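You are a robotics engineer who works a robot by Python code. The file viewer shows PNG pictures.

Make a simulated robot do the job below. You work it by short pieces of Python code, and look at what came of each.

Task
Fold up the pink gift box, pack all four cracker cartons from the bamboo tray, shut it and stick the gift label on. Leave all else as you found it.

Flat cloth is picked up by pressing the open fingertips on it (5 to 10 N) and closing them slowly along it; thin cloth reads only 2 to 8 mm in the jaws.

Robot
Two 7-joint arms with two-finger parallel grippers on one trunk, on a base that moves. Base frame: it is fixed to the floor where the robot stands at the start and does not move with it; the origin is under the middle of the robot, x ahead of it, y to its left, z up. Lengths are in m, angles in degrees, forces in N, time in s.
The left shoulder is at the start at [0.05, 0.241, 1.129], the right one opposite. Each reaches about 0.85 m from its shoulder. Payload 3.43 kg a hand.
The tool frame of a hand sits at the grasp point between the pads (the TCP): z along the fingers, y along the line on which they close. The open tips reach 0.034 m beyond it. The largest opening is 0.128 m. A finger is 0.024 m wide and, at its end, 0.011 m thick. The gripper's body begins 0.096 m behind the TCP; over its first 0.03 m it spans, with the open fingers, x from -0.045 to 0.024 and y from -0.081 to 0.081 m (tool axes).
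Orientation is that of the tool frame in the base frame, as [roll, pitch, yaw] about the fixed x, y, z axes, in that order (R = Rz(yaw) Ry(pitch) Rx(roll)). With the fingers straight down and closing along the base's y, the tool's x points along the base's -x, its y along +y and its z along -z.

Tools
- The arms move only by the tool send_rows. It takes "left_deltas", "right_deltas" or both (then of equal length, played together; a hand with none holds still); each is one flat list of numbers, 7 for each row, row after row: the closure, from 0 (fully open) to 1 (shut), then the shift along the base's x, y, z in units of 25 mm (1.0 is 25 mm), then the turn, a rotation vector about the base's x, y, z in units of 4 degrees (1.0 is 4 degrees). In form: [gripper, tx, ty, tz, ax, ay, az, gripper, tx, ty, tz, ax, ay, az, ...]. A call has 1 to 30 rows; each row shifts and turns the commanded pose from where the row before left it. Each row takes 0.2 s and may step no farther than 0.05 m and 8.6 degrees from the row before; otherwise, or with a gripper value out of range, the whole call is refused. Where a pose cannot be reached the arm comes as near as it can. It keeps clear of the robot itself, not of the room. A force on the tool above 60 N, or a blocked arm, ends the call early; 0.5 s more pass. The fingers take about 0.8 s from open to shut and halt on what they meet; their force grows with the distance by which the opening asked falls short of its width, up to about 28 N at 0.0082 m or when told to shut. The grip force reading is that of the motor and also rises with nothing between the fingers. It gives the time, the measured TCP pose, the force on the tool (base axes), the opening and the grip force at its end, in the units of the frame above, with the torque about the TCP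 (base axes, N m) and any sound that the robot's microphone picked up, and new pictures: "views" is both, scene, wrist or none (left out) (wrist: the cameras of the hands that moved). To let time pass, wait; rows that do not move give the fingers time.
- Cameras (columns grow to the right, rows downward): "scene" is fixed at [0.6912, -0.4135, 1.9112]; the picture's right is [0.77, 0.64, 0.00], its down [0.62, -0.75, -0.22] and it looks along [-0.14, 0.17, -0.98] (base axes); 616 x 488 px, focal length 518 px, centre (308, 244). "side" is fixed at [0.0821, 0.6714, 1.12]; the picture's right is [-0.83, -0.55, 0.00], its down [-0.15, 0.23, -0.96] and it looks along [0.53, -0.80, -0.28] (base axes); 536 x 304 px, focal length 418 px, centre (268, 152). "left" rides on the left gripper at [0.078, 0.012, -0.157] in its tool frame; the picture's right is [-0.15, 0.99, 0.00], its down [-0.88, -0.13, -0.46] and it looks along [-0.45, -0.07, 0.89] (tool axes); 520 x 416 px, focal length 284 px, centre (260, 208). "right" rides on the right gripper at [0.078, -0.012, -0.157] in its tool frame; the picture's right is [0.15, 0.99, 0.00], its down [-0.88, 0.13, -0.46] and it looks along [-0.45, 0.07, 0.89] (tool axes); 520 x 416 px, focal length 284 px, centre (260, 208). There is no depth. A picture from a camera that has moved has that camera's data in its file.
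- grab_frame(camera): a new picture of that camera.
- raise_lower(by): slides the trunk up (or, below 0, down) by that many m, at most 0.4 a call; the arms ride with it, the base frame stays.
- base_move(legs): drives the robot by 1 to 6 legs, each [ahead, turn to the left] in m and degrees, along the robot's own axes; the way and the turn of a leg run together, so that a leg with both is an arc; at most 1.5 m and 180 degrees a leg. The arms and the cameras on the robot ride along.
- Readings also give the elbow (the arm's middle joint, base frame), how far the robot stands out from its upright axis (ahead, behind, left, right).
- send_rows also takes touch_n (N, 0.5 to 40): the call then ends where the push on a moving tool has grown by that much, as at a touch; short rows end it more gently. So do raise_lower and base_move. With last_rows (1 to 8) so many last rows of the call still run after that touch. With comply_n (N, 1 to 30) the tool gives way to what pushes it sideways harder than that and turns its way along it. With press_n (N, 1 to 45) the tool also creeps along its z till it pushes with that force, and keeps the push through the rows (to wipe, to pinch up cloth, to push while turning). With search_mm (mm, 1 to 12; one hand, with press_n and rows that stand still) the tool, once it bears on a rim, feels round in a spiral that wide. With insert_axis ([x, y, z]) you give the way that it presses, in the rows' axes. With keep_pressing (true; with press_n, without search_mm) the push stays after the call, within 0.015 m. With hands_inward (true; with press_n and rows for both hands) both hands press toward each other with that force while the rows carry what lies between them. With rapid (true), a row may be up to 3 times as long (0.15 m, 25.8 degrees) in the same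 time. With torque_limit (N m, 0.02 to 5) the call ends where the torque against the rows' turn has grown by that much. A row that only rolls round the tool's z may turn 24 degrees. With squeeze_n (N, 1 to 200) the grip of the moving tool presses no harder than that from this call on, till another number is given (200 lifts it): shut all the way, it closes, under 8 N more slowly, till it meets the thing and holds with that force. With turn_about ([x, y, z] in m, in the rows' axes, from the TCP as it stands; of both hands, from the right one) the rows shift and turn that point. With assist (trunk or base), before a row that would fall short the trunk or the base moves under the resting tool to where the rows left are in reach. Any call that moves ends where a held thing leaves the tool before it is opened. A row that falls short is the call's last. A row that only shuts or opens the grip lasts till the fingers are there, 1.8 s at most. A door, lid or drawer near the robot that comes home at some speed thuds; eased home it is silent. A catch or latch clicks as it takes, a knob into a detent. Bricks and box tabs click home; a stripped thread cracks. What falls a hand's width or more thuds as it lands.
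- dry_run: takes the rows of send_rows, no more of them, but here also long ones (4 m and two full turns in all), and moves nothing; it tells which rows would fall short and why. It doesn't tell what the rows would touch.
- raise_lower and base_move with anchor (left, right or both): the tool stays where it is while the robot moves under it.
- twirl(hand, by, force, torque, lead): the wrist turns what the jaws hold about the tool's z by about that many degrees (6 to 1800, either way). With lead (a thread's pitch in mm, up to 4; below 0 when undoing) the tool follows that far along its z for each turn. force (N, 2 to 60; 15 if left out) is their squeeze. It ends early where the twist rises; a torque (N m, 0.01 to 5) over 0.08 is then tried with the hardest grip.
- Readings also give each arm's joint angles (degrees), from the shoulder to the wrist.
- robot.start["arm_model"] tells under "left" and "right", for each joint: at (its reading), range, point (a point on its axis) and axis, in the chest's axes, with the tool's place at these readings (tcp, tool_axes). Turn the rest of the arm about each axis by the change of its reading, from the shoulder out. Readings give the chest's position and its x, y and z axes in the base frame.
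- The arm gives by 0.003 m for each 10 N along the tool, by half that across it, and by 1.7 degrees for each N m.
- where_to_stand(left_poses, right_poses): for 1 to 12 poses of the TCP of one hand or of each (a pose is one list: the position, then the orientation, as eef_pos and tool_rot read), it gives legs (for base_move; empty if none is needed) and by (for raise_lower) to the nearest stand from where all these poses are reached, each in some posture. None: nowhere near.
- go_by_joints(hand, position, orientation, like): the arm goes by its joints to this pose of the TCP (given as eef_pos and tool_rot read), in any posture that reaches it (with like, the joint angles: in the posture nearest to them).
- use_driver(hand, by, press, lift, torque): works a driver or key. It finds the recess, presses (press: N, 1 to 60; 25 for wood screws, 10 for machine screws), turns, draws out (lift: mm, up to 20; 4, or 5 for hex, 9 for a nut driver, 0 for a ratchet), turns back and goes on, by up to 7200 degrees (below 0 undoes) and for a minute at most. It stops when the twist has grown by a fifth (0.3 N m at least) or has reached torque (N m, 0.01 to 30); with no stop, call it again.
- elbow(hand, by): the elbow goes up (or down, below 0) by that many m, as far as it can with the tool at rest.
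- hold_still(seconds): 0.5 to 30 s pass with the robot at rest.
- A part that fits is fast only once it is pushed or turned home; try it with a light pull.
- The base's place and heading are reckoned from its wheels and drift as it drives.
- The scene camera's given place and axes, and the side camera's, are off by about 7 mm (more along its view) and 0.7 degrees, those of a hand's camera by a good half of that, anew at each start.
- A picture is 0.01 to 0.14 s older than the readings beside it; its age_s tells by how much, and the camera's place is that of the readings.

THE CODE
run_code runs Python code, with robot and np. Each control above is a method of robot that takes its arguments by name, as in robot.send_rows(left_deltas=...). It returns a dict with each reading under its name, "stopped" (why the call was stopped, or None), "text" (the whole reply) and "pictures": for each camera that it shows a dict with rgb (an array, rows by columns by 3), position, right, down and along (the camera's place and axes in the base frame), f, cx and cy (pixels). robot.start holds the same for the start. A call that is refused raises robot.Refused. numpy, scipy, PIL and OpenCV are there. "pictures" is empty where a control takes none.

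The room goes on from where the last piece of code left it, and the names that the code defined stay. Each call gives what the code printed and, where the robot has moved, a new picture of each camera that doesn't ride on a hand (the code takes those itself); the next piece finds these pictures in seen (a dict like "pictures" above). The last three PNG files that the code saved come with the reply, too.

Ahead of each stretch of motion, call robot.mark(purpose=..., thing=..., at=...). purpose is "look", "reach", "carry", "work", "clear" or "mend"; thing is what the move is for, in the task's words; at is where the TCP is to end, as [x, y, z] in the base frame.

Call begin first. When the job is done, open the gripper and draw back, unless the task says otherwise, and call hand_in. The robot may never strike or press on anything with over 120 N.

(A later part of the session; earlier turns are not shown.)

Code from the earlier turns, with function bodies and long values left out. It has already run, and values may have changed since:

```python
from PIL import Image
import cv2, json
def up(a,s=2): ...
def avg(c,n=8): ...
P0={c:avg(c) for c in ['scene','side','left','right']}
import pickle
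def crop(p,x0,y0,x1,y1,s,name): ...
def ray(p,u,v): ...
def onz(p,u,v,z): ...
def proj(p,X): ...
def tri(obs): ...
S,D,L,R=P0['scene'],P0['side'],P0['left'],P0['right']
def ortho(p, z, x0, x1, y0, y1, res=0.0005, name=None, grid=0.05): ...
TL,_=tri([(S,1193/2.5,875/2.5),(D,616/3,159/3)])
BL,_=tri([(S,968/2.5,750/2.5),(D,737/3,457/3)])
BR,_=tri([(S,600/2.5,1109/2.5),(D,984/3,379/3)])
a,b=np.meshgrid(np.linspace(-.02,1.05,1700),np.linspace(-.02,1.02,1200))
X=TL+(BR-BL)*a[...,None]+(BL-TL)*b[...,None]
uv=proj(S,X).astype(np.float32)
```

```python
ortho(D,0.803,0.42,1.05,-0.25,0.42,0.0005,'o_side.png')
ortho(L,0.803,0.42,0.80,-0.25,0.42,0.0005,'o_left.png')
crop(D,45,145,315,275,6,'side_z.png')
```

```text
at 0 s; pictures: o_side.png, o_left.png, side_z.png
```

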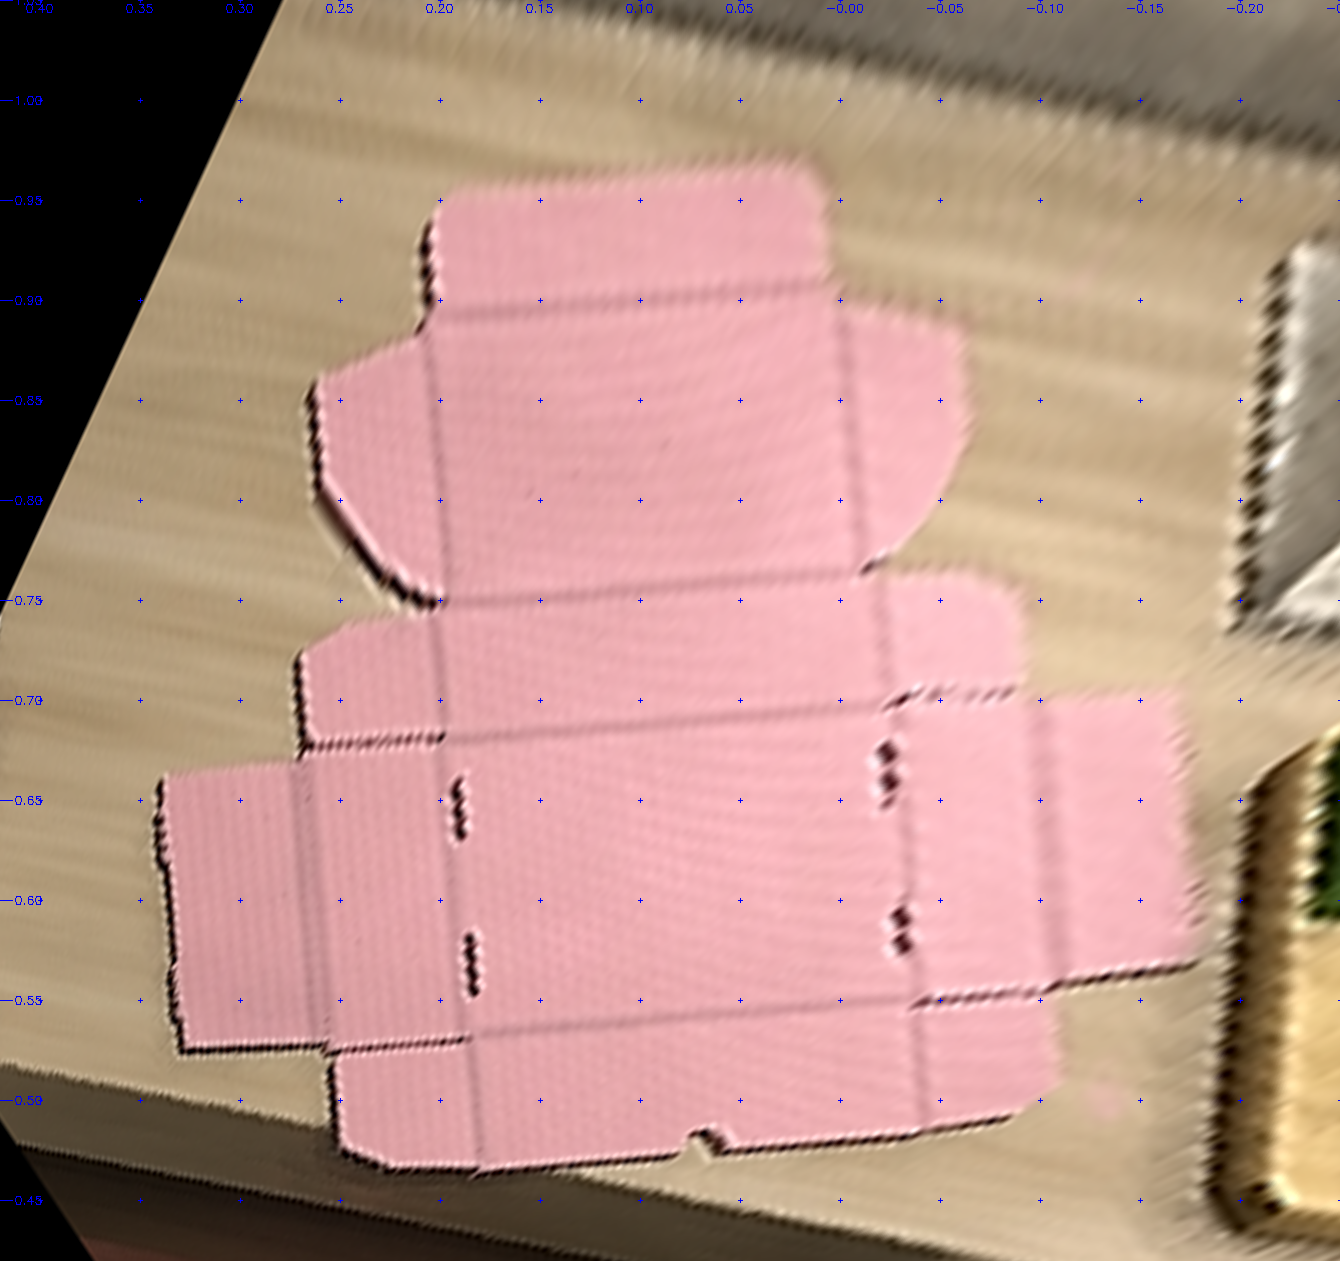

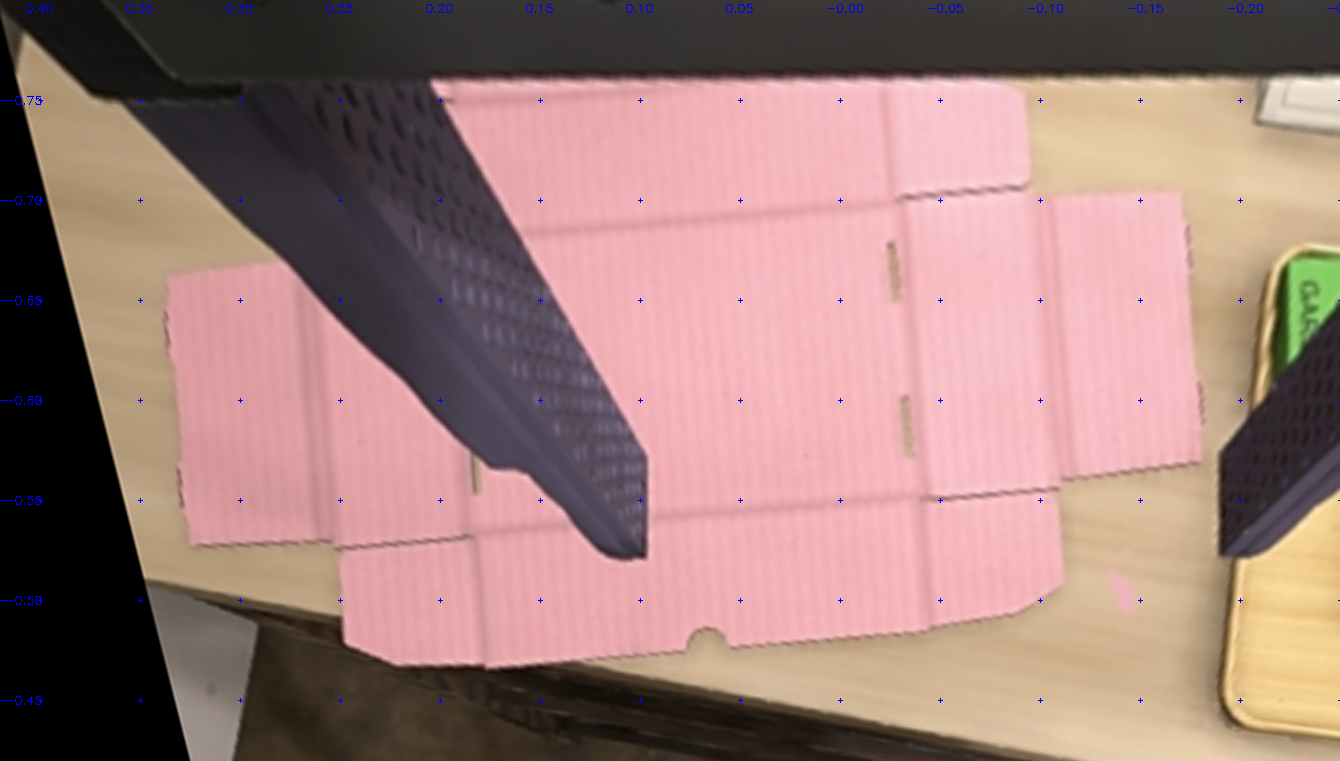

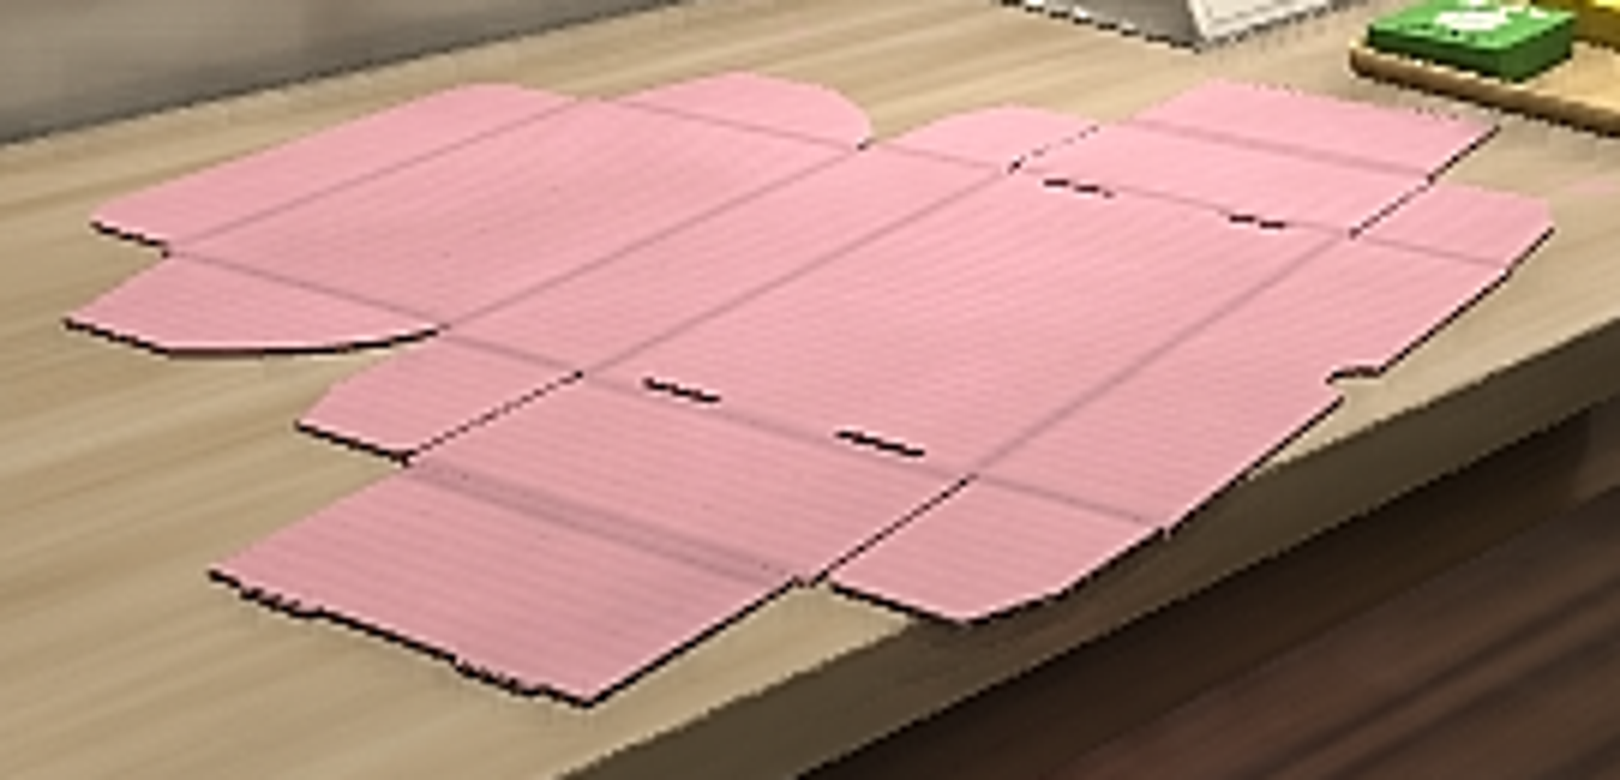

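```python
from scipy.optimize import least_squares
from scipy.spatial.transform import Rotation as Rot
def o2px(p,c,r,x1=1.05,y1=0.42,res=0.0005,z=0.803): return proj(p,[x1-r*res,y1-c*res,z])
# name:(u expr, v expr)
names=dict(iLF=('-ai','vi'),iLB=('ai','vi'),iRF=('-ai','-vi'),iRB=('ai','-vi'),
 sLF=('-us','vs'),sLB=('us','vs'),sRF=('-us','-vs'),sRB=('us','-vs'),
 fL=('-uf','ve'),fR=('-uf','-ve'),notch=('-un','0'),lidL=('ul','vl'),lidR=('ul','-vl'),dL=('ud','vd'),dR=('ud','-vd'),
 eLF=('-ue','vee'),eRF=('-ue','-vee'),eLB=('ue','vee'),eRB=('ue','-vee'),
 cLF=('-a','b'),cRF=('-a','-b'),cLB=('a','b'),cRB=('a','-b'))
oS=dict(iLF=(167,1046),iLB=(146,774),iRF=(1198,963),iRB=(1178,690),sLF=(459,964),sLB=(445,806),sRF=(897,928),sRB=(885,772),fL=(470,1171),fR=(922,1133),notch=(694,1131),lidL=(419,310),lidR=(839,277),dL=(303,376),dR=(962,324),eLF=(320,1051),eRF=(1054,992),eLB=(294,744),eRB=(1028,687))
oD=dict(iLF=(183,1047),iLB=(165,774),iRF=(1198,961),iRB=(1170,690),sLF=(471,966),sLB=(458,809),sRF=(900,931),sRB=(887,774),fL=(482,1170),fR=(931,1131),notch=(703,1129),dL=(317,380),dR=(962,326),eLF=(334,1052),eLB=(306,745))
oL=dict(iLF=(190,545),iLB=(167,275),iRF=(1201,462),iRB=(1180,192),sRF=(907,426),sRB=(894,271),fL=(486,668),fR=(933,629),notch=(706,627),eLF=(338,548),eRF=(1060,488),eRB=(1031,186))
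obs=[('scene',k,o2px(S,*v)) for k,v in oS.items()]+[('side',k,o2px(D,*v)) for k,v in oD.items()]+[('left',k,o2px(L,*v,x1=0.80)) for k,v in oL.items()]
dims0=dict(ai=.068,vi=.257,us=.039,vs=.11,uf=.141,ve=.113,un=.13,ul=.288,vl=.105,ud=.26,vd=.165,ue=.074,vee=.182)
def adj(p,e):
    # e: rotation vector (cam axes) and shift (cam axes)
    M=np.stack([p['right'],p['down'],p['along']],1); q=dict(p)
    q['position']=p['position']+M@e[3:6]; M2=M@Rot.from_rotvec(e[:3]).as_matrix()
    q['right'],q['down'],q['along']=M2.T; return q
def res(x):
    d=dict(zip(dims0,x[4:4+len(dims0)])); E=x[4+len(dims0):].reshape(3,6)
    cams={c:adj(P0[c],e) for c,e in zip(['scene','side','left'],E)}
    c,s=np.cos(x[3]),np.sin(x[3]); r=[]
    for cam,k,uv in obs:
        u,v=[eval(t,{},d) for t in names[k]]
        r+=list((proj(cams[cam],[x[0]+c*u-s*v,x[1]+s*u+c*v,x[2]])-uv)/0.35)
    for e,sc in zip(E,[1,1,.55]): r+=list(e[:3]/np.radians(.45*sc))+list(e[3:]/(np.array([.004,.004,.007])*sc))
    return np.array(r)
x0=np.r_[.616,.08,.803,.075,list(dims0.values()),np.zeros(18)]
o=least_squares(res,x0); x=o.x; sd=np.sqrt(np.diag(np.linalg.inv(o.jac.T@o.jac)))
print(x[:3],np.degrees(x[3]),sd[:4]); print(dict(zip(dims0,x[4:17].round(4)))); print(x[17:].reshape(3,6)); print(np.sqrt(np.mean(o.fun**2)))
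CE=dict(zip(['scene','side','left'],x[17:].reshape(3,6))); CE['right']=np.zeros(6)
for n,uv in dict(wheelR=(620/2.5,420/2.5),wheelL=(720/2.5,320/2.5)).items(): print(n,onz(S,*uv,0.1))
print('teal',onz(S,560/2.5,170/2.5,0.85),onz(S,430/2.5,240/2.5,0.85))
```

```text
[0.6179 0.0763 0.7999] 4.826987992587189 [0.0027 0.0023 0.0035 0.003 ]
{'ai': np.float64(0.0683), 'vi': np.float64(0.2568), 'us': np.float64(0.0394), 'vs': np.float64(0.1093), 'uf': np.float64(0.1426), 've': np.float64(0.1132), 'un': np.float64(0.1316), 'ul': np.float64(0.2871), 'vl': np.float64(0.1047), 'ud': np.float64(0.2587), 'vd': np.float64(0.1637), 'ue': np.float64(0.0768), 'vee': np.float64(0.1828)}
[[-0.007  -0.0026 -0.0041  0.0017 -0.0007  0.004 ]
 [ 0.0005  0.003  -0.0022 -0.0019  0.0014 -0.0023]
 [-0.0002 -0.0022 -0.0008 -0.0012  0.     -0.0023]]
0.7043475744263397
wheelR [ 0.0727 -0.0156  0.1   ]
wheelL [0.0836 0.2016 0.1   ]
teal [ 0.1279 -0.0332  0.85  ] [ 0.0845 -0.1599  0.85  ]
at 0 s; pictures: none, as the robot has not moved
```

```python
BOX=dict(c=np.array([x[0],x[1],0.7985]),yaw=x[3])   # z: table top
def Rz(a): return Rot.from_euler('z',a).as_matrix()
def B2W(p,B=None):
    B=B or BOX; return B['c']+np.asarray(p,float)@Rz(B['yaw']).T
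def W2B(p,B=None):
    B=B or BOX; return (np.asarray(p,float)-B['c'])@Rz(B['yaw'])
def orthoB(p,z,u0,u1,v0,v1,res=0.0004,name=None,grid=0.02):
    us=np.arange(u1,u0,-res); vs=np.arange(v1,v0,-res)
    U,V=np.meshgrid(us,vs,indexing='ij')
    uv=proj(p,B2W(np.stack([U,V,np.full_like(U,z)],-1))).astype(np.float32)
    im=cv2.remap(p['rgb'],uv[...,0],uv[...,1],cv2.INTER_CUBIC) if False else cv2.remap(p['rgb'],uv[...,0]-.5,uv[...,1]-.5,cv2.INTER_CUBIC)
    raw=im.copy()
    if grid:
        for a in np.arange(np.ceil(u0/grid)*grid,u1,grid):
            r=int(round((u1-a)/res)); cv2.putText(im,f'{a*1000:.0f}',(2,r+4),0,0.4,(0,0,255),1)
            for b in np.arange(np.ceil(v0/grid)*grid,v1,grid):
                cv2.drawMarker(im,(int(round((v1-b)/res)),r),(0,0,255),0,4,1)
        for b in np.arange(np.ceil(v0/grid)*grid,v1,grid): cv2.putText(im,f'{b*1000:.0f}',(int(round((v1-b)/res))-12,12),0,0.4,(0,0,255),1)
    if name: Image.fromarray(im).save(name)
    return raw,us,vs
Sc=adj(S,CE['scene']);Lc=adj(L,CE['left']);Dc=adj(D,CE['side'])
raw,us,vs=orthoB(Sc,0.0015,-0.16,0.37,-0.28,0.28,name='ob.png')
from scipy.signal import find_peaks
from scipy.ndimage import gaussian_filter1d as gf
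def mins(raw,us,vs,axis,lo,hi):
    g=raw[...,0].astype(float)
    if axis=='u': pr=g[:,(vs>lo)&(vs<hi)].mean(1); t=us
    else: pr=g[(us>lo)&(us<hi)].mean(0); t=vs
    h=gf(pr,12)-gf(pr,1.5); k,_=find_peaks(h,height=2); print(axis,lo,hi,'dark',(t[k]*1000).round(1))
    c=(raw[...,2].astype(float)-raw[...,1]); pr=c[:,(vs>lo)&(vs<hi)].mean(1) if axis=='u' else c[(us>lo)&(us<hi)].mean(0)
    k,_=find_peaks(abs(gf(pr,2,order=1)),height=1.2); print('    edges',(t[k]*1000).round(1))
for a in [('u',.03,.07),('u',-.07,-.03),('u',.13,.15),('u',-.15,-.13),('u',.21,.24),('v',-.015,.015),('v',.03,.05),('v',-.12,-.09),('v',.09,.12),('v',.22,.25),('v',.30,.32)]: mins(raw,us,vs,*a)
print('left cam')
raw,us,vs=orthoB(Lc,0.0015,-0.16,0.14,-0.28,0.28,name='obl.png')
for a in [('u',-.07,-.03),('u',-.15,-.13),('u',-.24,-.21),('v',-.015,.015),('v',-.05,-.03),('v',-.12,-.09),('v',.09,.12)]: mins(raw,us,vs,*a)
```

```text
u 0.03 0.07 dark [ 351.2  286.4  141.6   74.4  -74.  -152. ]
    edges [ 349.6 -141.6]
u -0.07 -0.03 dark [ 351.6  286.8  142.    74.   -74.  -144.4]
    edges [ 349.6 -142. ]
u 0.13 0.15 dark [ 288.   272.4  157.6  140.    76.4  -76.8 -141.2]
    edges [269.2 138.4]
u -0.15 -0.13 dark [ 320.   280.4  271.6  171.2  160.8  140.4   76.4  -76.8 -140.8]
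    edges [ 268.4  138.4 -138.4]
u 0.21 0.24 dark [  71.6  -72.4 -101.6]
    edges [ 70. -70.]
v -0.015 0.015 dark [ 259.2  191.6  183.6  116.     3.6   -4.4  -12.   -19.6  -73.2 -116.
 -184.  -190.8 -214.  -258. ]
    edges [ 257.2 -257.2]
v 0.03 0.05 dark [ 260.   191.2  184.   110.8   11.2  -27.2  -34.8  -73.2 -108.  -116.8
 -184.  -191.2 -259.6]
    edges [ 260.4 -106.4 -112.4 -260. ]
v -0.12 -0.09 dark [ 262.4  185.6  112.8  -71.2 -112.8 -183.6 -264.4 -274.4]
    edges [ 183.6 -182.8 -267.2]
v 0.09 0.12 dark [ 185.2  112.8 -111.6 -183.2]
    edges [ 183.2 -182.8]
v 0.22 0.25 dark [ 166.4  104.8   58.8  -78.8 -104.  -164.4]
    edges [ 164.4 -164. ]
v 0.3 0.32 dark [ 103.2   78.4   70.8   24.4  -75.6 -100.8 -274. ]
    edges [ 101.2 -100.4]
left cam
u -0.07 -0.03 dark [  74.   -74.8 -143.6]
    edges [-143.2]
u -0.15 -0.13 dark [  76.8  -76.8 -140. ]
    edges [-139.6]
u -0.24 -0.21 dark [132.   72.8 -71.2]
    edges [130.   70.4 -71.2]
v -0.015 0.015 dark [ 258.8  191.6  183.6  128.4   73.2   60.4   54.    49.2    3.6   -4.
  -19.2 -115.6 -184.  -190.4 -259.2]
    edges [ 257.2 -256.8]
v -0.05 -0.03 dark [ 259.6  215.6  191.6  183.6  111.2  101.6   81.2   51.2   36.4   30.
  -26.8  -64.8 -108.8 -183.6 -190.8 -258.8]
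    edges [ 260.   112.4  107.2 -106.  -111.2 -259.6]
v -0.12 -0.09 dark [ 225.2  185.6  168.8  160.8  146.   138.   130.4  113.2   98.4   90.8
   75.6   68.    60.    44.8   36.8   29.6   14.     6.4  -16.4  -47.2
  -54.8  -70.4 -112.4 -184.  -264.4]
    edges [ 183.2 -182.  -262.4]
v 0.09 0.12 dark [ 216.4  137.6  127.2  117.2  100.  -111.6 -184.4]
    edges [-182.4]
at 0 s; pictures: ob.png, obl.png
```

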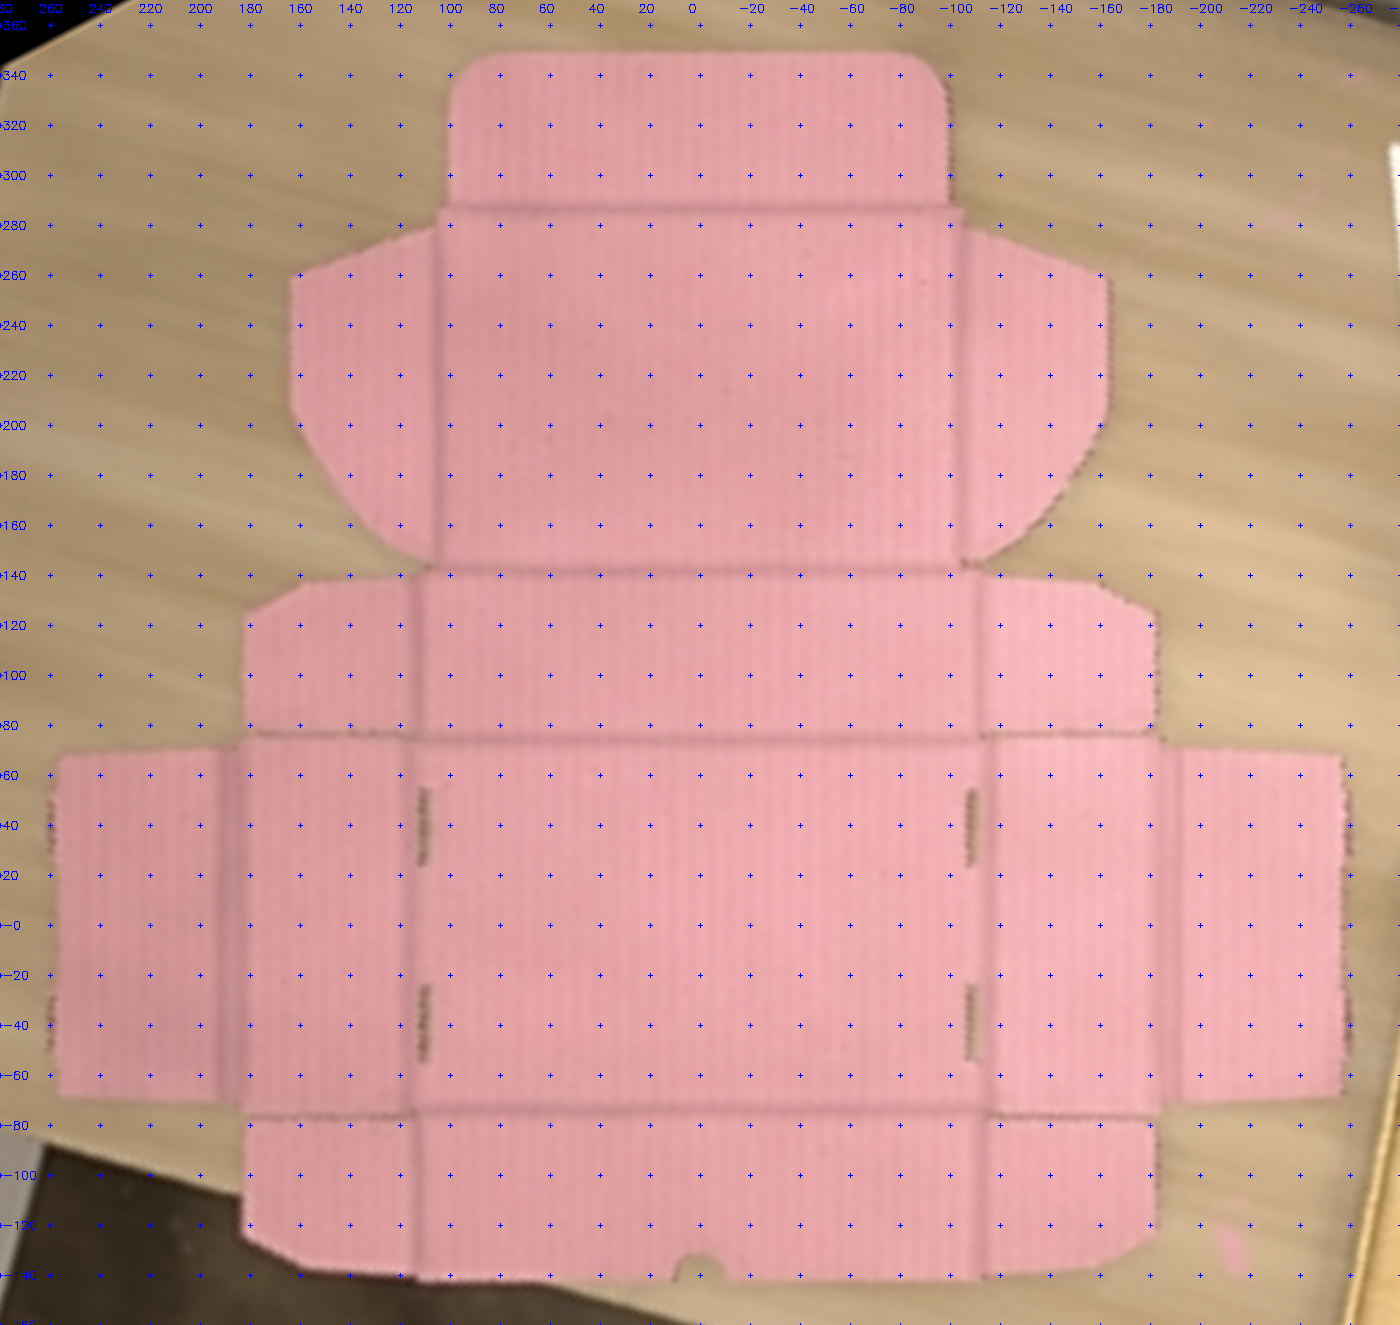

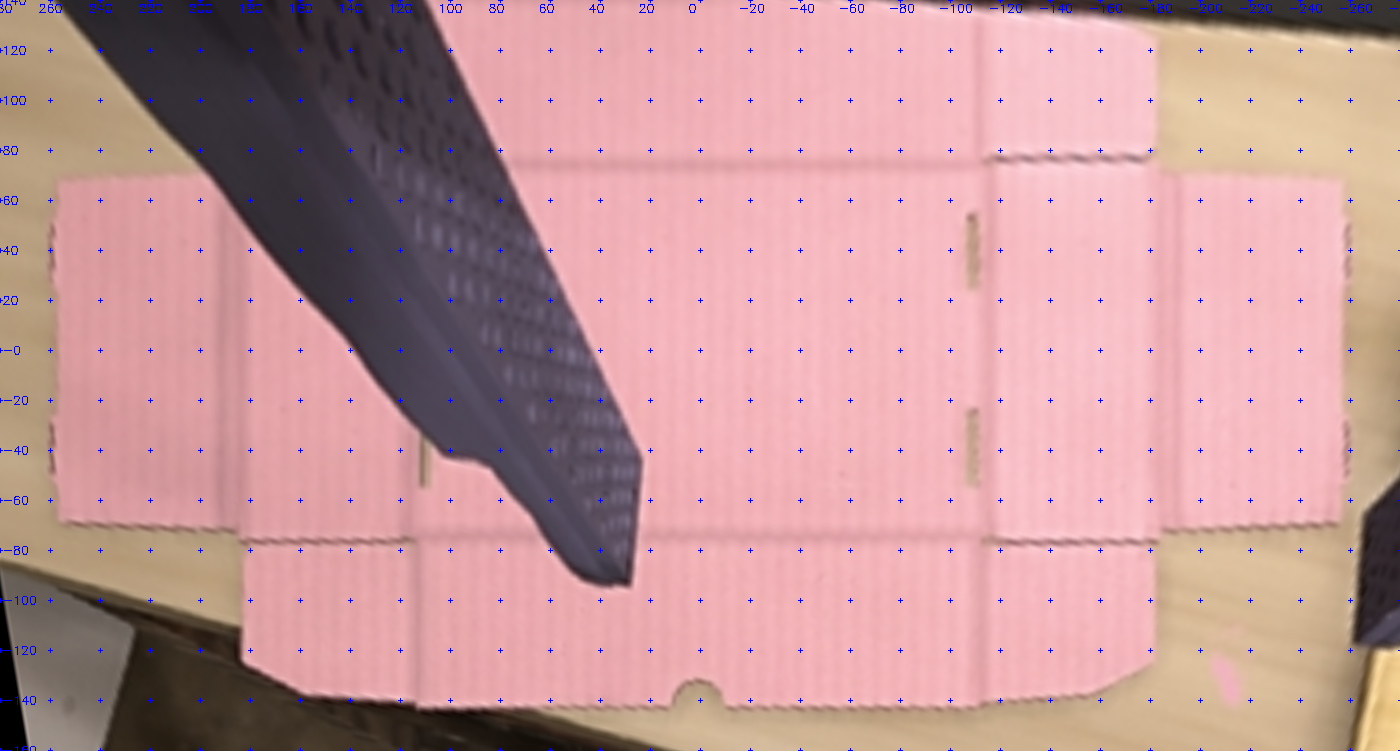

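```python
lib=r'''
import numpy as np, cv2
from PIL import Image
from scipy.spatial.transform import Rotation as Rot, Slerp
from scipy.interpolate import PchipInterpolator
def rot(ax,deg): return Rot.from_rotvec(np.array(ax,float)*np.radians(deg)).as_matrix()
U_,V_,Z_=np.eye(3)
D0=np.diag([-1.,1,-1])
def ori(yaw=0,pitch=0,lean=0,spin=0,B=None):
    # box frame: pitch>0 fingers point ahead, lean>0 fingers point to the left(+v); spin about own axis first, yaw last
    return Rz((B or BOX)['yaw'])@rot(Z_,yaw)@rot(U_,lean)@rot(V_,-pitch)@rot(Z_,spin)@D0
def rpy(Rm): return Rot.from_matrix(Rm).as_euler('xyz',degrees=True)
def unrpy(a): return Rot.from_euler('xyz',a,degrees=True).as_matrix()
def gw(w): return float(np.clip(1-w/0.128,0,1))
def tcp(pb,Rm,off): return B2W(pb)-Rm@np.array(off,float)
ST={}; CMD={}; LOG=[]
def upd(r):
    for k,v in r.items():
        if k not in('pictures','text'): ST[k]=v
def meas(h): return np.array(ST[h+'_eef_pos']),unrpy(ST[h+'_tool_rot'])
def sync(h):
    p,Rm=meas(h); CMD[h]=(p,Rm,CMD[h][2] if h in CMD else 0.)
def show(r,hs=('left','right')):
    print('t',r.get('t'),'stopped',r.get('stopped'))
    for h in hs:
        p,Rm=meas(h); c=CMD[h]
        print(' ',h,'tipB',(W2B(p+Rm[:,2]*.034)*1000).round(1),'err',((p-c[0])*1000).round(1),round(np.degrees(Rot.from_matrix(Rm@c[1].T).magnitude()),1),'F_B',(np.array(ST[h+'_contact_force'])@Rz(BOX['yaw'])).round(1),'T',ST[h+'_wrist_torque'],'w',ST[h+'_grip_width'],ST[h+'_finger_force'],'q',ST[h+'_joint angles'])
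    known=('t:','left_','right_','trunk','robot x','stands','chest')
    ex=[l for l in r['text'].split('\n') if not l.startswith(known)]
    if ex: print('  TEXT',ex)
def torows(h,poses,start=None):
    p,Rm,g=start or CMD[h]; out=[]
    for q,Q,g in poses:
        out+=[float(np.clip(g,0,1))]+list((q-p)/0.025)+list(np.degrees(Rot.from_matrix(Q@Rm.T).as_rotvec())/4); p,Rm=q,Q
    return [float(a) for a in out]
def spline(h,wps,n=None,v=0.03,w=6.5,start=None,ease=True):
    # smooth path through waypoints (pos,R,g); v m and w degrees per row at the most
    pts=[start or CMD[h]]+list(wps)
    seg=[max(np.linalg.norm(b[0]-a[0])/v,np.degrees(Rot.from_matrix(b[1]@a[1].T).magnitude())/w,abs(b[2]-a[2])/0.3,0.3) for a,b in zip(pts,pts[1:])]
    s=np.r_[0,np.cumsum(seg)]; n=n or int(np.ceil(s[-1]*1.2))+1
    t=np.linspace(0,1,n+1)[1:]
    if ease: t=0.7*t+0.3*(3*t*t-2*t**3)
    t=np.clip(t*s[-1],0,s[-1])
    Pp=PchipInterpolator(s,np.array([a[0] for a in pts]))(t); Rr=Slerp(s,Rot.from_matrix([a[1] for a in pts]))(t).as_matrix(); G=np.interp(t,s,[a[2] for a in pts])
    return list(zip(Pp,Rr,G))
def line(h,p,Rm=None,g=None,n=5,start=None):
    a=start or CMD[h]; Rm=a[1] if Rm is None else Rm; g=a[2] if g is None else g
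    t=np.linspace(0,1,n+1)[1:]; Rr=Slerp([0,1],Rot.from_matrix([a[1],Rm]))(t).as_matrix()
    return [(a[0]+(p-a[0])*k,Q,a[2]+(g-a[2])*k) for k,Q in zip(t,Rr)]
def pad(l,r):
    n=max(len(l or []),len(r or []))
    return [None if not a else list(a)+[a[-1]]*(n-len(a)) for a in (l,r)]
def dry(left=None,right=None):
    left,right=pad(left,right); kw={}
    for h,a in(('left',left),('right',right)):
        if a:
            if len(a)>30: a=[a[int(round(i))] for i in np.linspace(0,len(a)-1,30)]
            kw[h+'_deltas']=torows(h,a)
    r=robot.dry_run(**kw); print('DRY',r['text']); return r
def run(left=None,right=None,quiet=False,**k):
    left,right=pad(left,right); n=len(left or right)
    for i in range(0,n,30):
        kw=dict(k); act=[]
        for h,a in(('left',left),('right',right)):
            if a: kw[h+'_deltas']=torows(h,a[i:i+30]); act.append((h,a[i:i+30][-1]))
        r=robot.send_rows(**kw); upd(r); LOG.append({a:b for a,b in r.items() if a!='pictures'})
        for h,e in act: CMD[h]=e
        if r['stopped']:
            for h,e in act: sync(h)
            break
    if not quiet: show(r,[h for h,a in(('left',left),('right',right)) if a] )
    return r
def mark(purpose,thing,at): robot.mark(purpose=purpose,thing=thing,at=[float(a) for a in at])
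def cam(c,n=3):
    p=avg(c,n); q=adj(p,CE[c]); q['raw']=p; return q
# fold model, mm
def panels(A):
    g=lambda k:A.get(k,0.); out={}
    def H(T,pt,ax,deg):
        M=np.eye(4); Rm=rot(ax,deg); pt=np.array(pt,float); M[:3,:3]=Rm; M[:3,3]=pt-Rm@pt; return T@M
    def put(n,T,poly): out[n]=(np.array([[a,b,0.75,1] for a,b in poly])@T.T)[:,:3]/1000
    I=np.eye(4); z=.75
    put('base',I,[(-74,-116),(-74,116),(74,116),(74,-116)])
    Tf=H(I,(-74,0,z),V_,g('f')); put('f',Tf,[(-74,-112.5),(-74,112.5),(-142.5,112.5),(-142.5,11),(-135,8),(-131.5,0),(-135,-8),(-142.5,-11),(-142.5,-112.5)])
    Tb=H(I,(74,0,z),-V_,g('b')); put('b',Tb,[(74,-112.5),(74,112.5),(142,112.5),(142,-112.5)])
    Tl=H(Tb,(142,0,z),-V_,g('l')); put('l',Tl,[(142,-104.5),(142,104.5),(286.5,104.5),(286.5,-104.5)])
    Tt=H(Tl,(286.5,0,z),-V_,g('t')); put('t',Tt,[(286.5,-101),(286.5,101),(332,100),(344,95),(349.5,82),(349.5,-82),(344,-95),(332,-100)])
    for n,s in(('L',1),('R',-1)):
        for w,T,k in(('f',Tf,-1),('b',Tb,1)):
            put('e'+w+n,H(T,(0,s*112.5,z),s*U_,g('e'+w+n)),[(k*a,s*b) for a,b in[(77.5,112.5),(77.5,183),(125,183),(137.5,158),(140,112.5)]])
        put('d'+n,H(Tl,(0,s*104.5,z),s*U_,g('d'+n)),[(a,s*b) for a,b in[(144,104.5),(148,118),(158,131),(178,148),(206,164),(260,164),(280,104.5)]])
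        T1=H(I,(0,s*116,z),s*U_,g('o'+n)); put('o'+n,T1,[(a,s*b) for a,b in[(-76,116),(-76,184),(76,184),(76,116)]])
        T2=H(T1,(0,s*184,z),s*U_,g('s'+n)); put('s'+n,T2,[(a,s*b) for a,b in[(-72,184),(-72,191.3),(72,191.3),(72,184)]])
        T3=H(T2,(0,s*191.3,z),s*U_,g('i'+n)); put('i'+n,T3,[(a,s*b) for a,b in[(-72,191.3),(-69,257),(-53,257),(-51,260),(-28,260),(-26,257),(26,257),(28,260),(51,260),(53,257),(69,257),(72,191.3)]])
        for k in(1,-1): put('slot%s%d'%(n,k),I,[(k*a,s*b) for a,b in[(24,106.5),(24,112),(55,112),(55,106.5)]])
    return out
def over(p,A,s=2,box=None,name=None,B=None,extra=None,only=None):
    x0,y0,x1,y1=box or (0,0,p['rgb'].shape[1],p['rgb'].shape[0])
    im=np.array(Image.fromarray(p['rgb'][y0:y1,x0:x1]).resize((int((x1-x0)*s),int((y1-y0)*s)),Image.BICUBIC))
    ps=[] if A is None else [B2W(P,B) for n,P in panels(A).items() if not only or n in only]
    for W in ps+(extra or []):
        W=np.asarray(W)
        if ((W-p['position'])@p['along']).min()<0.02: continue
        uv=(proj(p,W)-[x0,y0])*s-.5
        cv2.polylines(im,[(uv*16).round().astype(np.int32)],True,(0,90,255),1,cv2.LINE_AA,4)
    if name: Image.fromarray(im).save(name)
    return im
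def sheet(ims,name):
    h=max(i.shape[0] for i in ims); Image.fromarray(np.hstack([np.pad(i,((0,h-i.shape[0]),(0,4),(0,0))) for i in ims])).save(name)
AM=robot.start['arm_model']
def fk(h,q,full=False):
    m=AM[h]; Rm=np.eye(3); t=np.zeros(3); pts=[]
    for i in range(7):
        p=np.array(m['point'][i]); pts.append(Rm@p+t); Q=rot(m['axis'][i],q[i]-m['at'][i]); t=t+Rm@(p-Q@p); Rm=Rm@Q
    o=(Rm@np.array(m['tcp'])+t,Rm@np.array(m['tool_axes']).T)
    return o+(pts,) if full else o
def ik(h,p,Rm,chest,q0=None,hd=0):
    m=AM[h]; lo,hi=np.array(m['range']).T; q0=np.clip(np.array(q0 if q0 is not None else m['at']),lo+1,hi-1)
    Hh=Rz(np.radians(hd)); p=(p-chest)@Hh; Rm=Hh.T@Rm
    def f(q):
        a,b=fk(h,q); return np.r_[(a-p)*1000,np.degrees(Rot.from_matrix(b@Rm.T).as_rotvec())*3,0.6*((q-(lo+hi)/2)/((hi-lo)/2))**3,0.002*(q-q0)]
    o=least_squares(f,q0,bounds=(lo,hi)); return o.x,np.linalg.norm(o.fun[:6]),min((o.x-lo).min(),(hi-o.x).min())
'''
open('lib.py','w').write(lib); exec(lib)
upd(robot.start); sync('left'); sync('right')
tip=[0,0,.034]
keys={'left':[('front',[-.14,.108,0],ori(pitch=35)),('front2',[-.05,.1,.05],ori(pitch=35)),('bear',[.105,.165,0],ori()),('bear2',[.105,.113,.03],ori(pitch=-5)),('bear3',[.04,.113,.03],ori(pitch=60)),('side',[0,.24,0],ori()),('side2',[0,.1,.14],ori()),('side3',[0,.05,.065],ori()),('dust',[.074,.14,.17],ori(spin=-90)),('dust2',[.04,.1,.17],ori(spin=10))],
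'right':[('hold',[.02,-.05,0],ori(yaw=35,pitch=35)),('side',[0,-.24,0],ori()),('side3',[0,-.05,.065],ori()),('cart',[0,0,0.005],ori()),('cart2',[-.03,-.33,0.005],ori()),('dust',[.074,-.14,.17],ori(spin=90)),('label',[-.06,-.02,.07],ori(pitch=80,spin=90))]}
for bx,bz in [(.10,0),(.14,0),(.14,.06),(.18,.06)]:
    print('base',bx,bz)
    for h in keys:
        o=[]
        for n,pb,Rm in keys[h]:
            q,e,mg=ik(h,tcp(pb,Rm,tip),Rm,np.array([bx,0,1.129+bz]),[40,40,-40,90,-30,60,-60])
            o.append(f'{n}:{e:.0f}/{mg:.0f}/e{q[3]:.0f}')
        print('  ',h,o)
```

```text
base 0.1 0
   left ['front:10/0/e144', 'front2:0/10/e134', 'bear:0/23/e54', 'bear2:0/20/e39', 'bear3:0/0/e124', 'side:0/33/e90', 'side2:0/25/e87', 'side3:0/31/e85', 'dust:0/23/e63', 'dust2:0/22/e73']
   right ['hold:0/44/e100', 'side:0/34/e78', 'side3:0/24/e62', 'cart:0/14/e51', 'cart2:0/30/e87', 'dust:0/19/e35', 'label:0/25/e112']
base 0.14 0
   left ['front:31/0/e144', 'front2:0/2/e142', 'bear:0/32/e70', 'bear2:0/27/e60', 'bear3:0/1/e131', 'side:0/32/e101', 'side2:0/25/e98', 'side3:0/31/e96', 'dust:0/0/e77', 'dust2:0/23/e85']
   right ['hold:0/36/e108', 'side:0/34/e90', 'side3:0/28/e75', 'cart:0/18/e65', 'cart2:0/33/e98', 'dust:0/19/e56', 'label:0/25/e115']
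base 0.14 0.06
   left ['front:1/0/e144', 'front2:0/7/e137', 'bear:0/31/e66', 'bear2:0/30/e57', 'bear3:0/7/e123', 'side:0/38/e98', 'side2:0/29/e99', 'side3:0/35/e95', 'dust:0/24/e80', 'dust2:0/27/e88']
   right ['hold:0/41/e103', 'side:0/39/e87', 'side3:0/27/e74', 'cart:0/17/e61', 'cart2:0/35/e95', 'dust:0/23/e60', 'label:0/27/e106']
base 0.18 0.06
   left ['front:17/0/e144', 'front2:0/0/e144', 'bear:0/38/e80', 'bear2:0/33/e72', 'bear3:0/12/e129', 'side:0/37/e107', 'side2:0/29/e109', 'side3:0/35/e105', 'dust:0/24/e92', 'dust2:0/27/e99']
   right ['hold:0/33/e111', 'side:0/38/e97', 'side3:0/30/e85', 'cart:0/20/e73', 'cart2:0/37/e105', 'dust:0/25/e74', 'label:0/28/e108']
at 0 s; pictures: none, as the robot has not moved
```

```python
mark('reach','pink gift box',[0.558,-0.037,1.135])
r=robot.base_move(legs=[[0.12,0]]); upd(r)
r=robot.raise_lower(by=0.06); upd(r); sync('left'); sync('right'); print(r['text'])
```

```text
t: 2.8
left_eef_pos: [0.5578, -0.0348, 1.1347]
left_tool_rot: [-180.0, 0.0, -179.8]
left_contact_force: [-0.1, 0.9, -0.2]
left_wrist_torque: [0.0, 0.0, 0.01]
left_grip_width: 0.1284
left_finger_force: 0.0
left_joint angles: [111.5, 3.3, -84.8, 74.0, -70.8, 101.6, -106.2]
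left_elbow: [0.4563, 0.2396, 1.3037]
right_eef_pos: [0.414, -0.327, 1.0452]
right_tool_rot: [180.0, -0.1, -179.9]
right_contact_force: [-0.7, -0.8, 0.7]
right_wrist_torque: [0.0, 0.04, -0.01]
right_grip_width: 0.1281
right_finger_force: 0.0
right_joint angles: [51.1, 75.9, -25.5, 134.1, -77.5, 115.1, -124.2]
right_elbow: [0.2474, -0.5419, 1.1495]
trunk travel left (down, up): [-0.36, 0.041]
robot x, y, heading: [0.1186, 0.0021, 0.1]
stands out: [0.484, 0.28, 0.299, 0.61]
chest position: [0.1193, -0.0003, 1.1897]
chest axes: [[1.0, 0.0016, -0.0002], [-0.0016, 1.0, 0.0001], [0.0002, -0.0001, 1.0]]
at 3 s; pictures: scene, side
```

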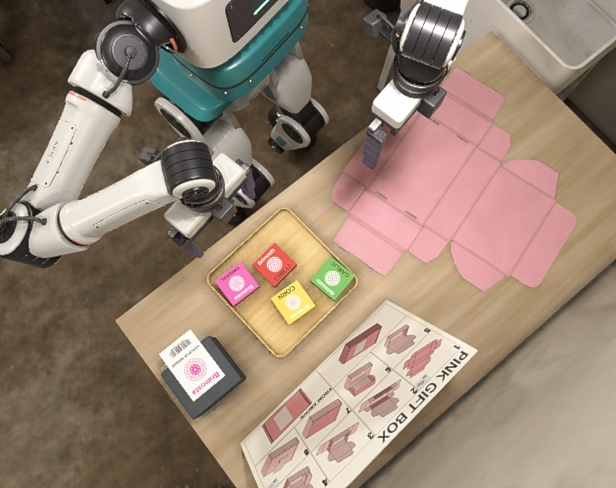

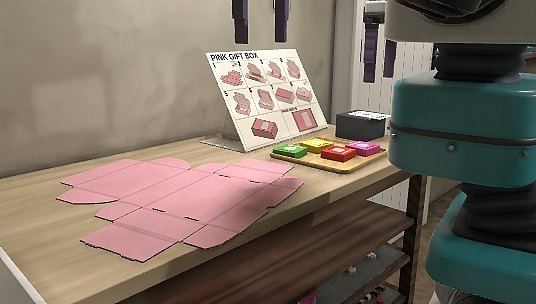

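```python
VIEWS=[('left',P0['left']),('right',P0['right'])]
P1={c:avg(c,4) for c in ['left','right']}
RH=ori(yaw=35,pitch=35); oRH=[.012,0,.034]
RL=ori(pitch=30); oLF=[-.012,0,.034]
pl=tcp([-.155,.108,.012],RL,oLF); pr=tcp([.015,-.055,.012],RH,oRH)
Lp=spline('left',[(B2W([-.15,.07,.17]),ori(pitch=18),.8),(pl,RL,1)],v=.036)
Rp=spline('right',[(B2W([-.07,-.19,.17]),ori(yaw=20,pitch=20),.3),(pr,RH,gw(.07))],v=.03)
print(len(Lp),len(Rp)); r=dry(Lp,Rp)
```

```text
15 20
DRY left hand would fall short: row 11, 12, 13, 14 (row 11: joint 4 at its end (1 is at the shoulder); short by 0.01 m and 1.0 degrees; no clear posture reaches the last pose from here; it does with the base -0.1 m ahead and 0.0 to the left; it does with the tool turned by [-10.0, 10.0, -5.0] degrees about the base axes; with assist the robot looks for a place from which the rows are in reach)
at 3 s; pictures: scene, side
```

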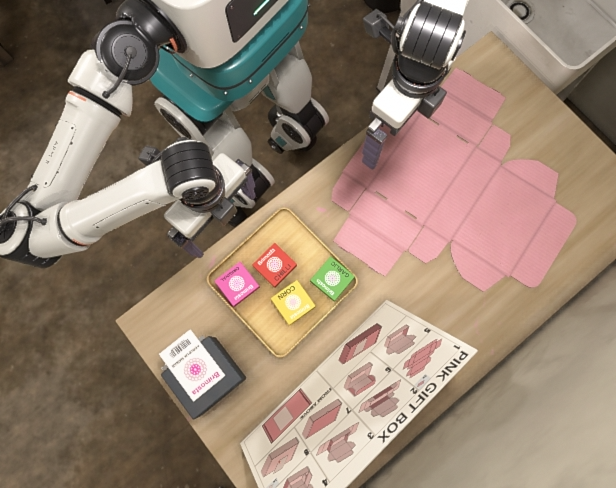

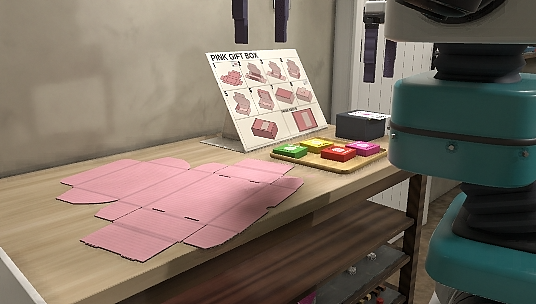

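```python
RL=ori(pitch=20)
pl=tcp([-.155,.108,.012],RL,oLF)
Lp=spline('left',[(B2W([-.13,.07,.17]),ori(pitch=8),.8),(pl,RL,1)],v=.036)
r=dry(Lp,Rp)
if 'short' not in r['text']:
    mark('reach','pink gift box',pl)
    r=run(Lp,Rp)
    a=cam('left');b=cam('right'); P2={'left':a['raw'],'right':b['raw']}
    over(a,{},2,name='l.png'); over(b,{},2,name='r.png')
```

```text
DRY every row is in reach
t 7.8 stopped None
  left tipB [-166.1  106.7    7.8] err [ 0.3 -1.2 -0.1] 0.2 F_B [ 1.   0.5 -0.2] T [0.02, 0.01, 0.03] w 0.0002 19.7 q [81.2, 44.6, -116.2, 142.2, -139.4, 82.7, -68.9]
  right tipB [ 23.4 -48.8  18.6] err [ 0.2  0.7 -0.2] 0.2 F_B [-0.  -0.5 -0.7] T [0.01, 0.0, 0.0] w 0.0699 0.1 q [58.3, 24.3, -78.9, 100.0, -139.2, 63.1, -142.8]
  TEXT ["left joints allow a turn about the tool's z of: [130.0, -290.0]", "right joints allow a turn about the tool's z of: [350.0, -100.0]"]
at 8 s; pictures: scene, side, l.png, r.png
```

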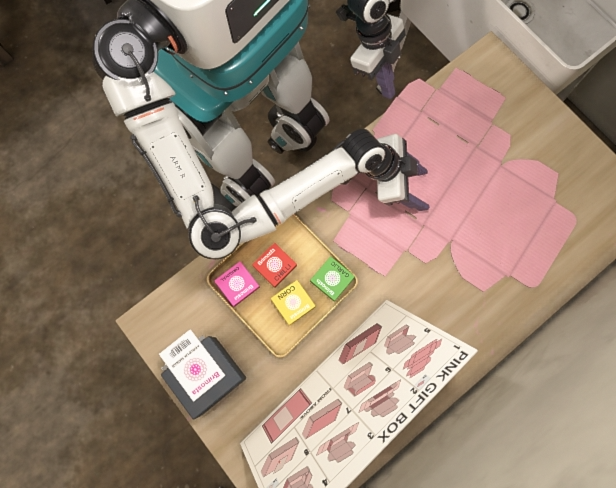

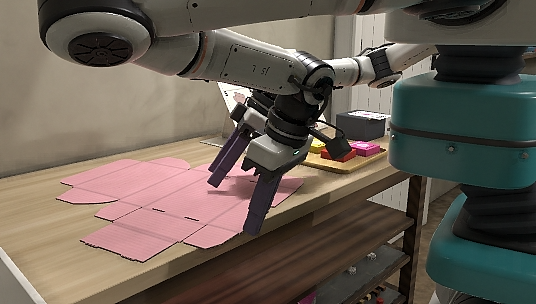

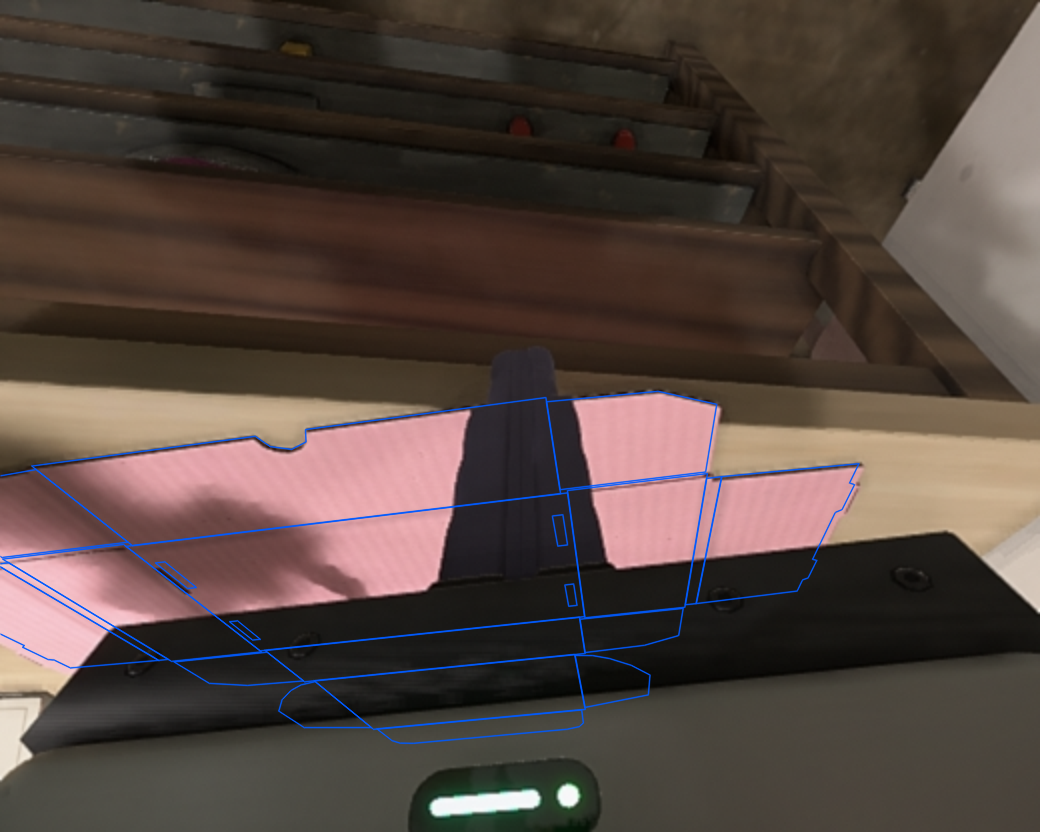

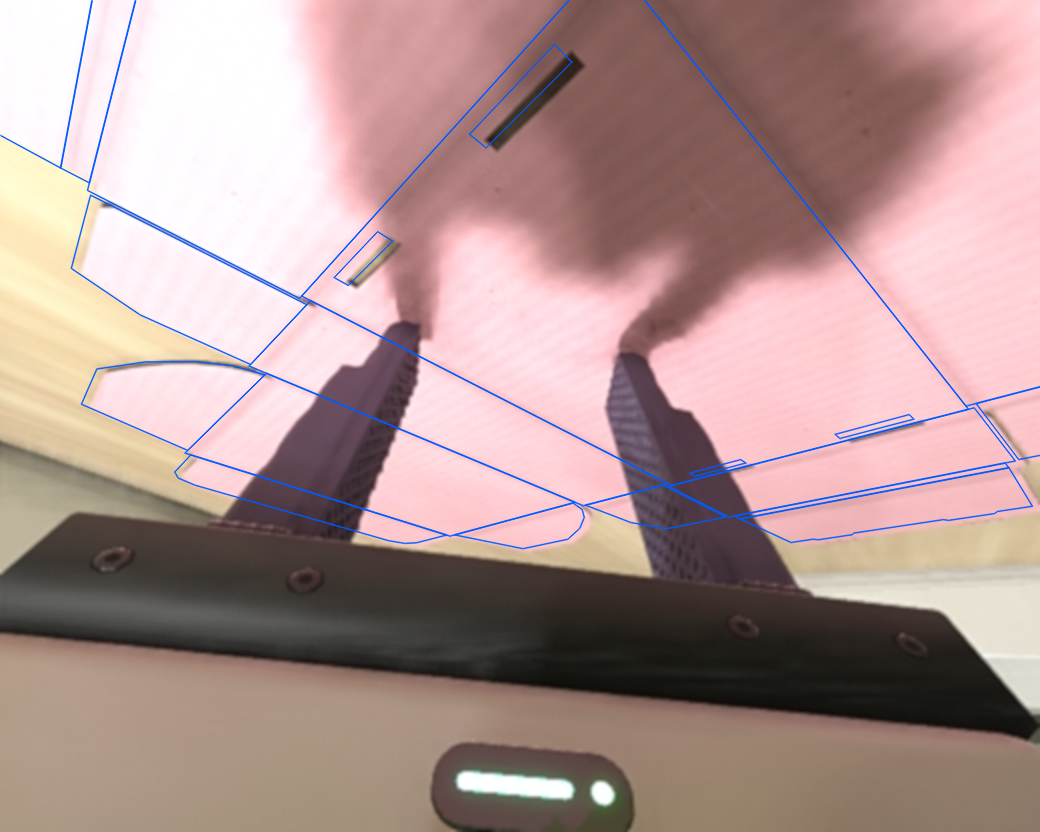

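```python
pr=tcp([.015,-.055,-.006],RH,oRH)
mark('work','pink gift box',pr)
r=run(right=line('right',tcp([.015,-.055,.006],RH,oRH),n=2)+line('right',pr,n=10,start=(tcp([.015,-.055,.006],RH,oRH),RH,CMD['right'][2])),touch_n=6)
def lowpt(h,off): p,Rm=meas(h); return W2B(p+Rm@np.array(off))*1000
print(lowpt('right',oRH))
```

```text
t 9.9 stopped stopped in row 8 (right hand): the force on the tool changed by as much as was asked; the commanded pose now lies on the row's line, as far along as the tool got
  right tipB [ 24.3 -50.2  11.6] err [0. 0. 0.] 0.0 F_B [-0.3 -0.3  1.1] T [-0.02, 0.02, 0.04] w 0.0699 0.1 q [57.7, 24.3, -79.4, 99.4, -139.7, 62.1, -142.8]
  TEXT ["right joints allow a turn about the tool's z of: [350.0, -100.0]", "stopped in row 8 (right hand): the force on the tool changed by as much as was asked; the commanded pose now lies on the row's line, as far along as the tool got"]
[ 16.2813 -55.8681   4.766 ]
at 10 s; pictures: scene, side
```

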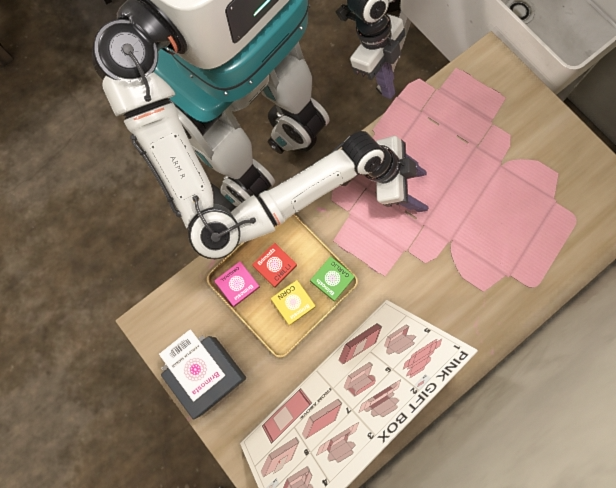

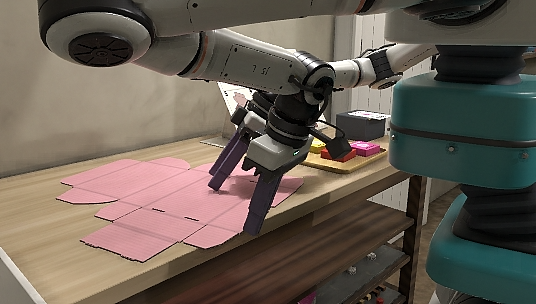

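```python
r=run(right=line('right',CMD['right'][0]+[0,0,-.003],n=2)+[(CMD['right'][0]+[0,0,-.003],CMD['right'][1],CMD['right'][2])]*2)
print(lowpt('right',oRH))
BOX['c'][2]=0.8015
P3={c:avg(c,4) for c in ['left','right']}
over(adj(P3['right'],CE['right']),None,3,name='r.png'); over(adj(P3['left'],CE['left']),None,3,name='l.png')
```

```text
t 10.8 stopped None
  right tipB [ 24.2 -49.8  11.5] err [-0.2  0.3  2.8] 0.2 F_B [-1.2 -1.6  4.8] T [0.07, 0.04, 0.01] w 0.07 0.1 q [57.6, 24.3, -79.4, 99.4, -139.9, 61.9, -142.8]
  TEXT ["right joints allow a turn about the tool's z of: [350.0, -100.0]"]
[ 16.1968 -55.4688   4.5999]
at 11 s; pictures: scene, side, r.png, l.png
```

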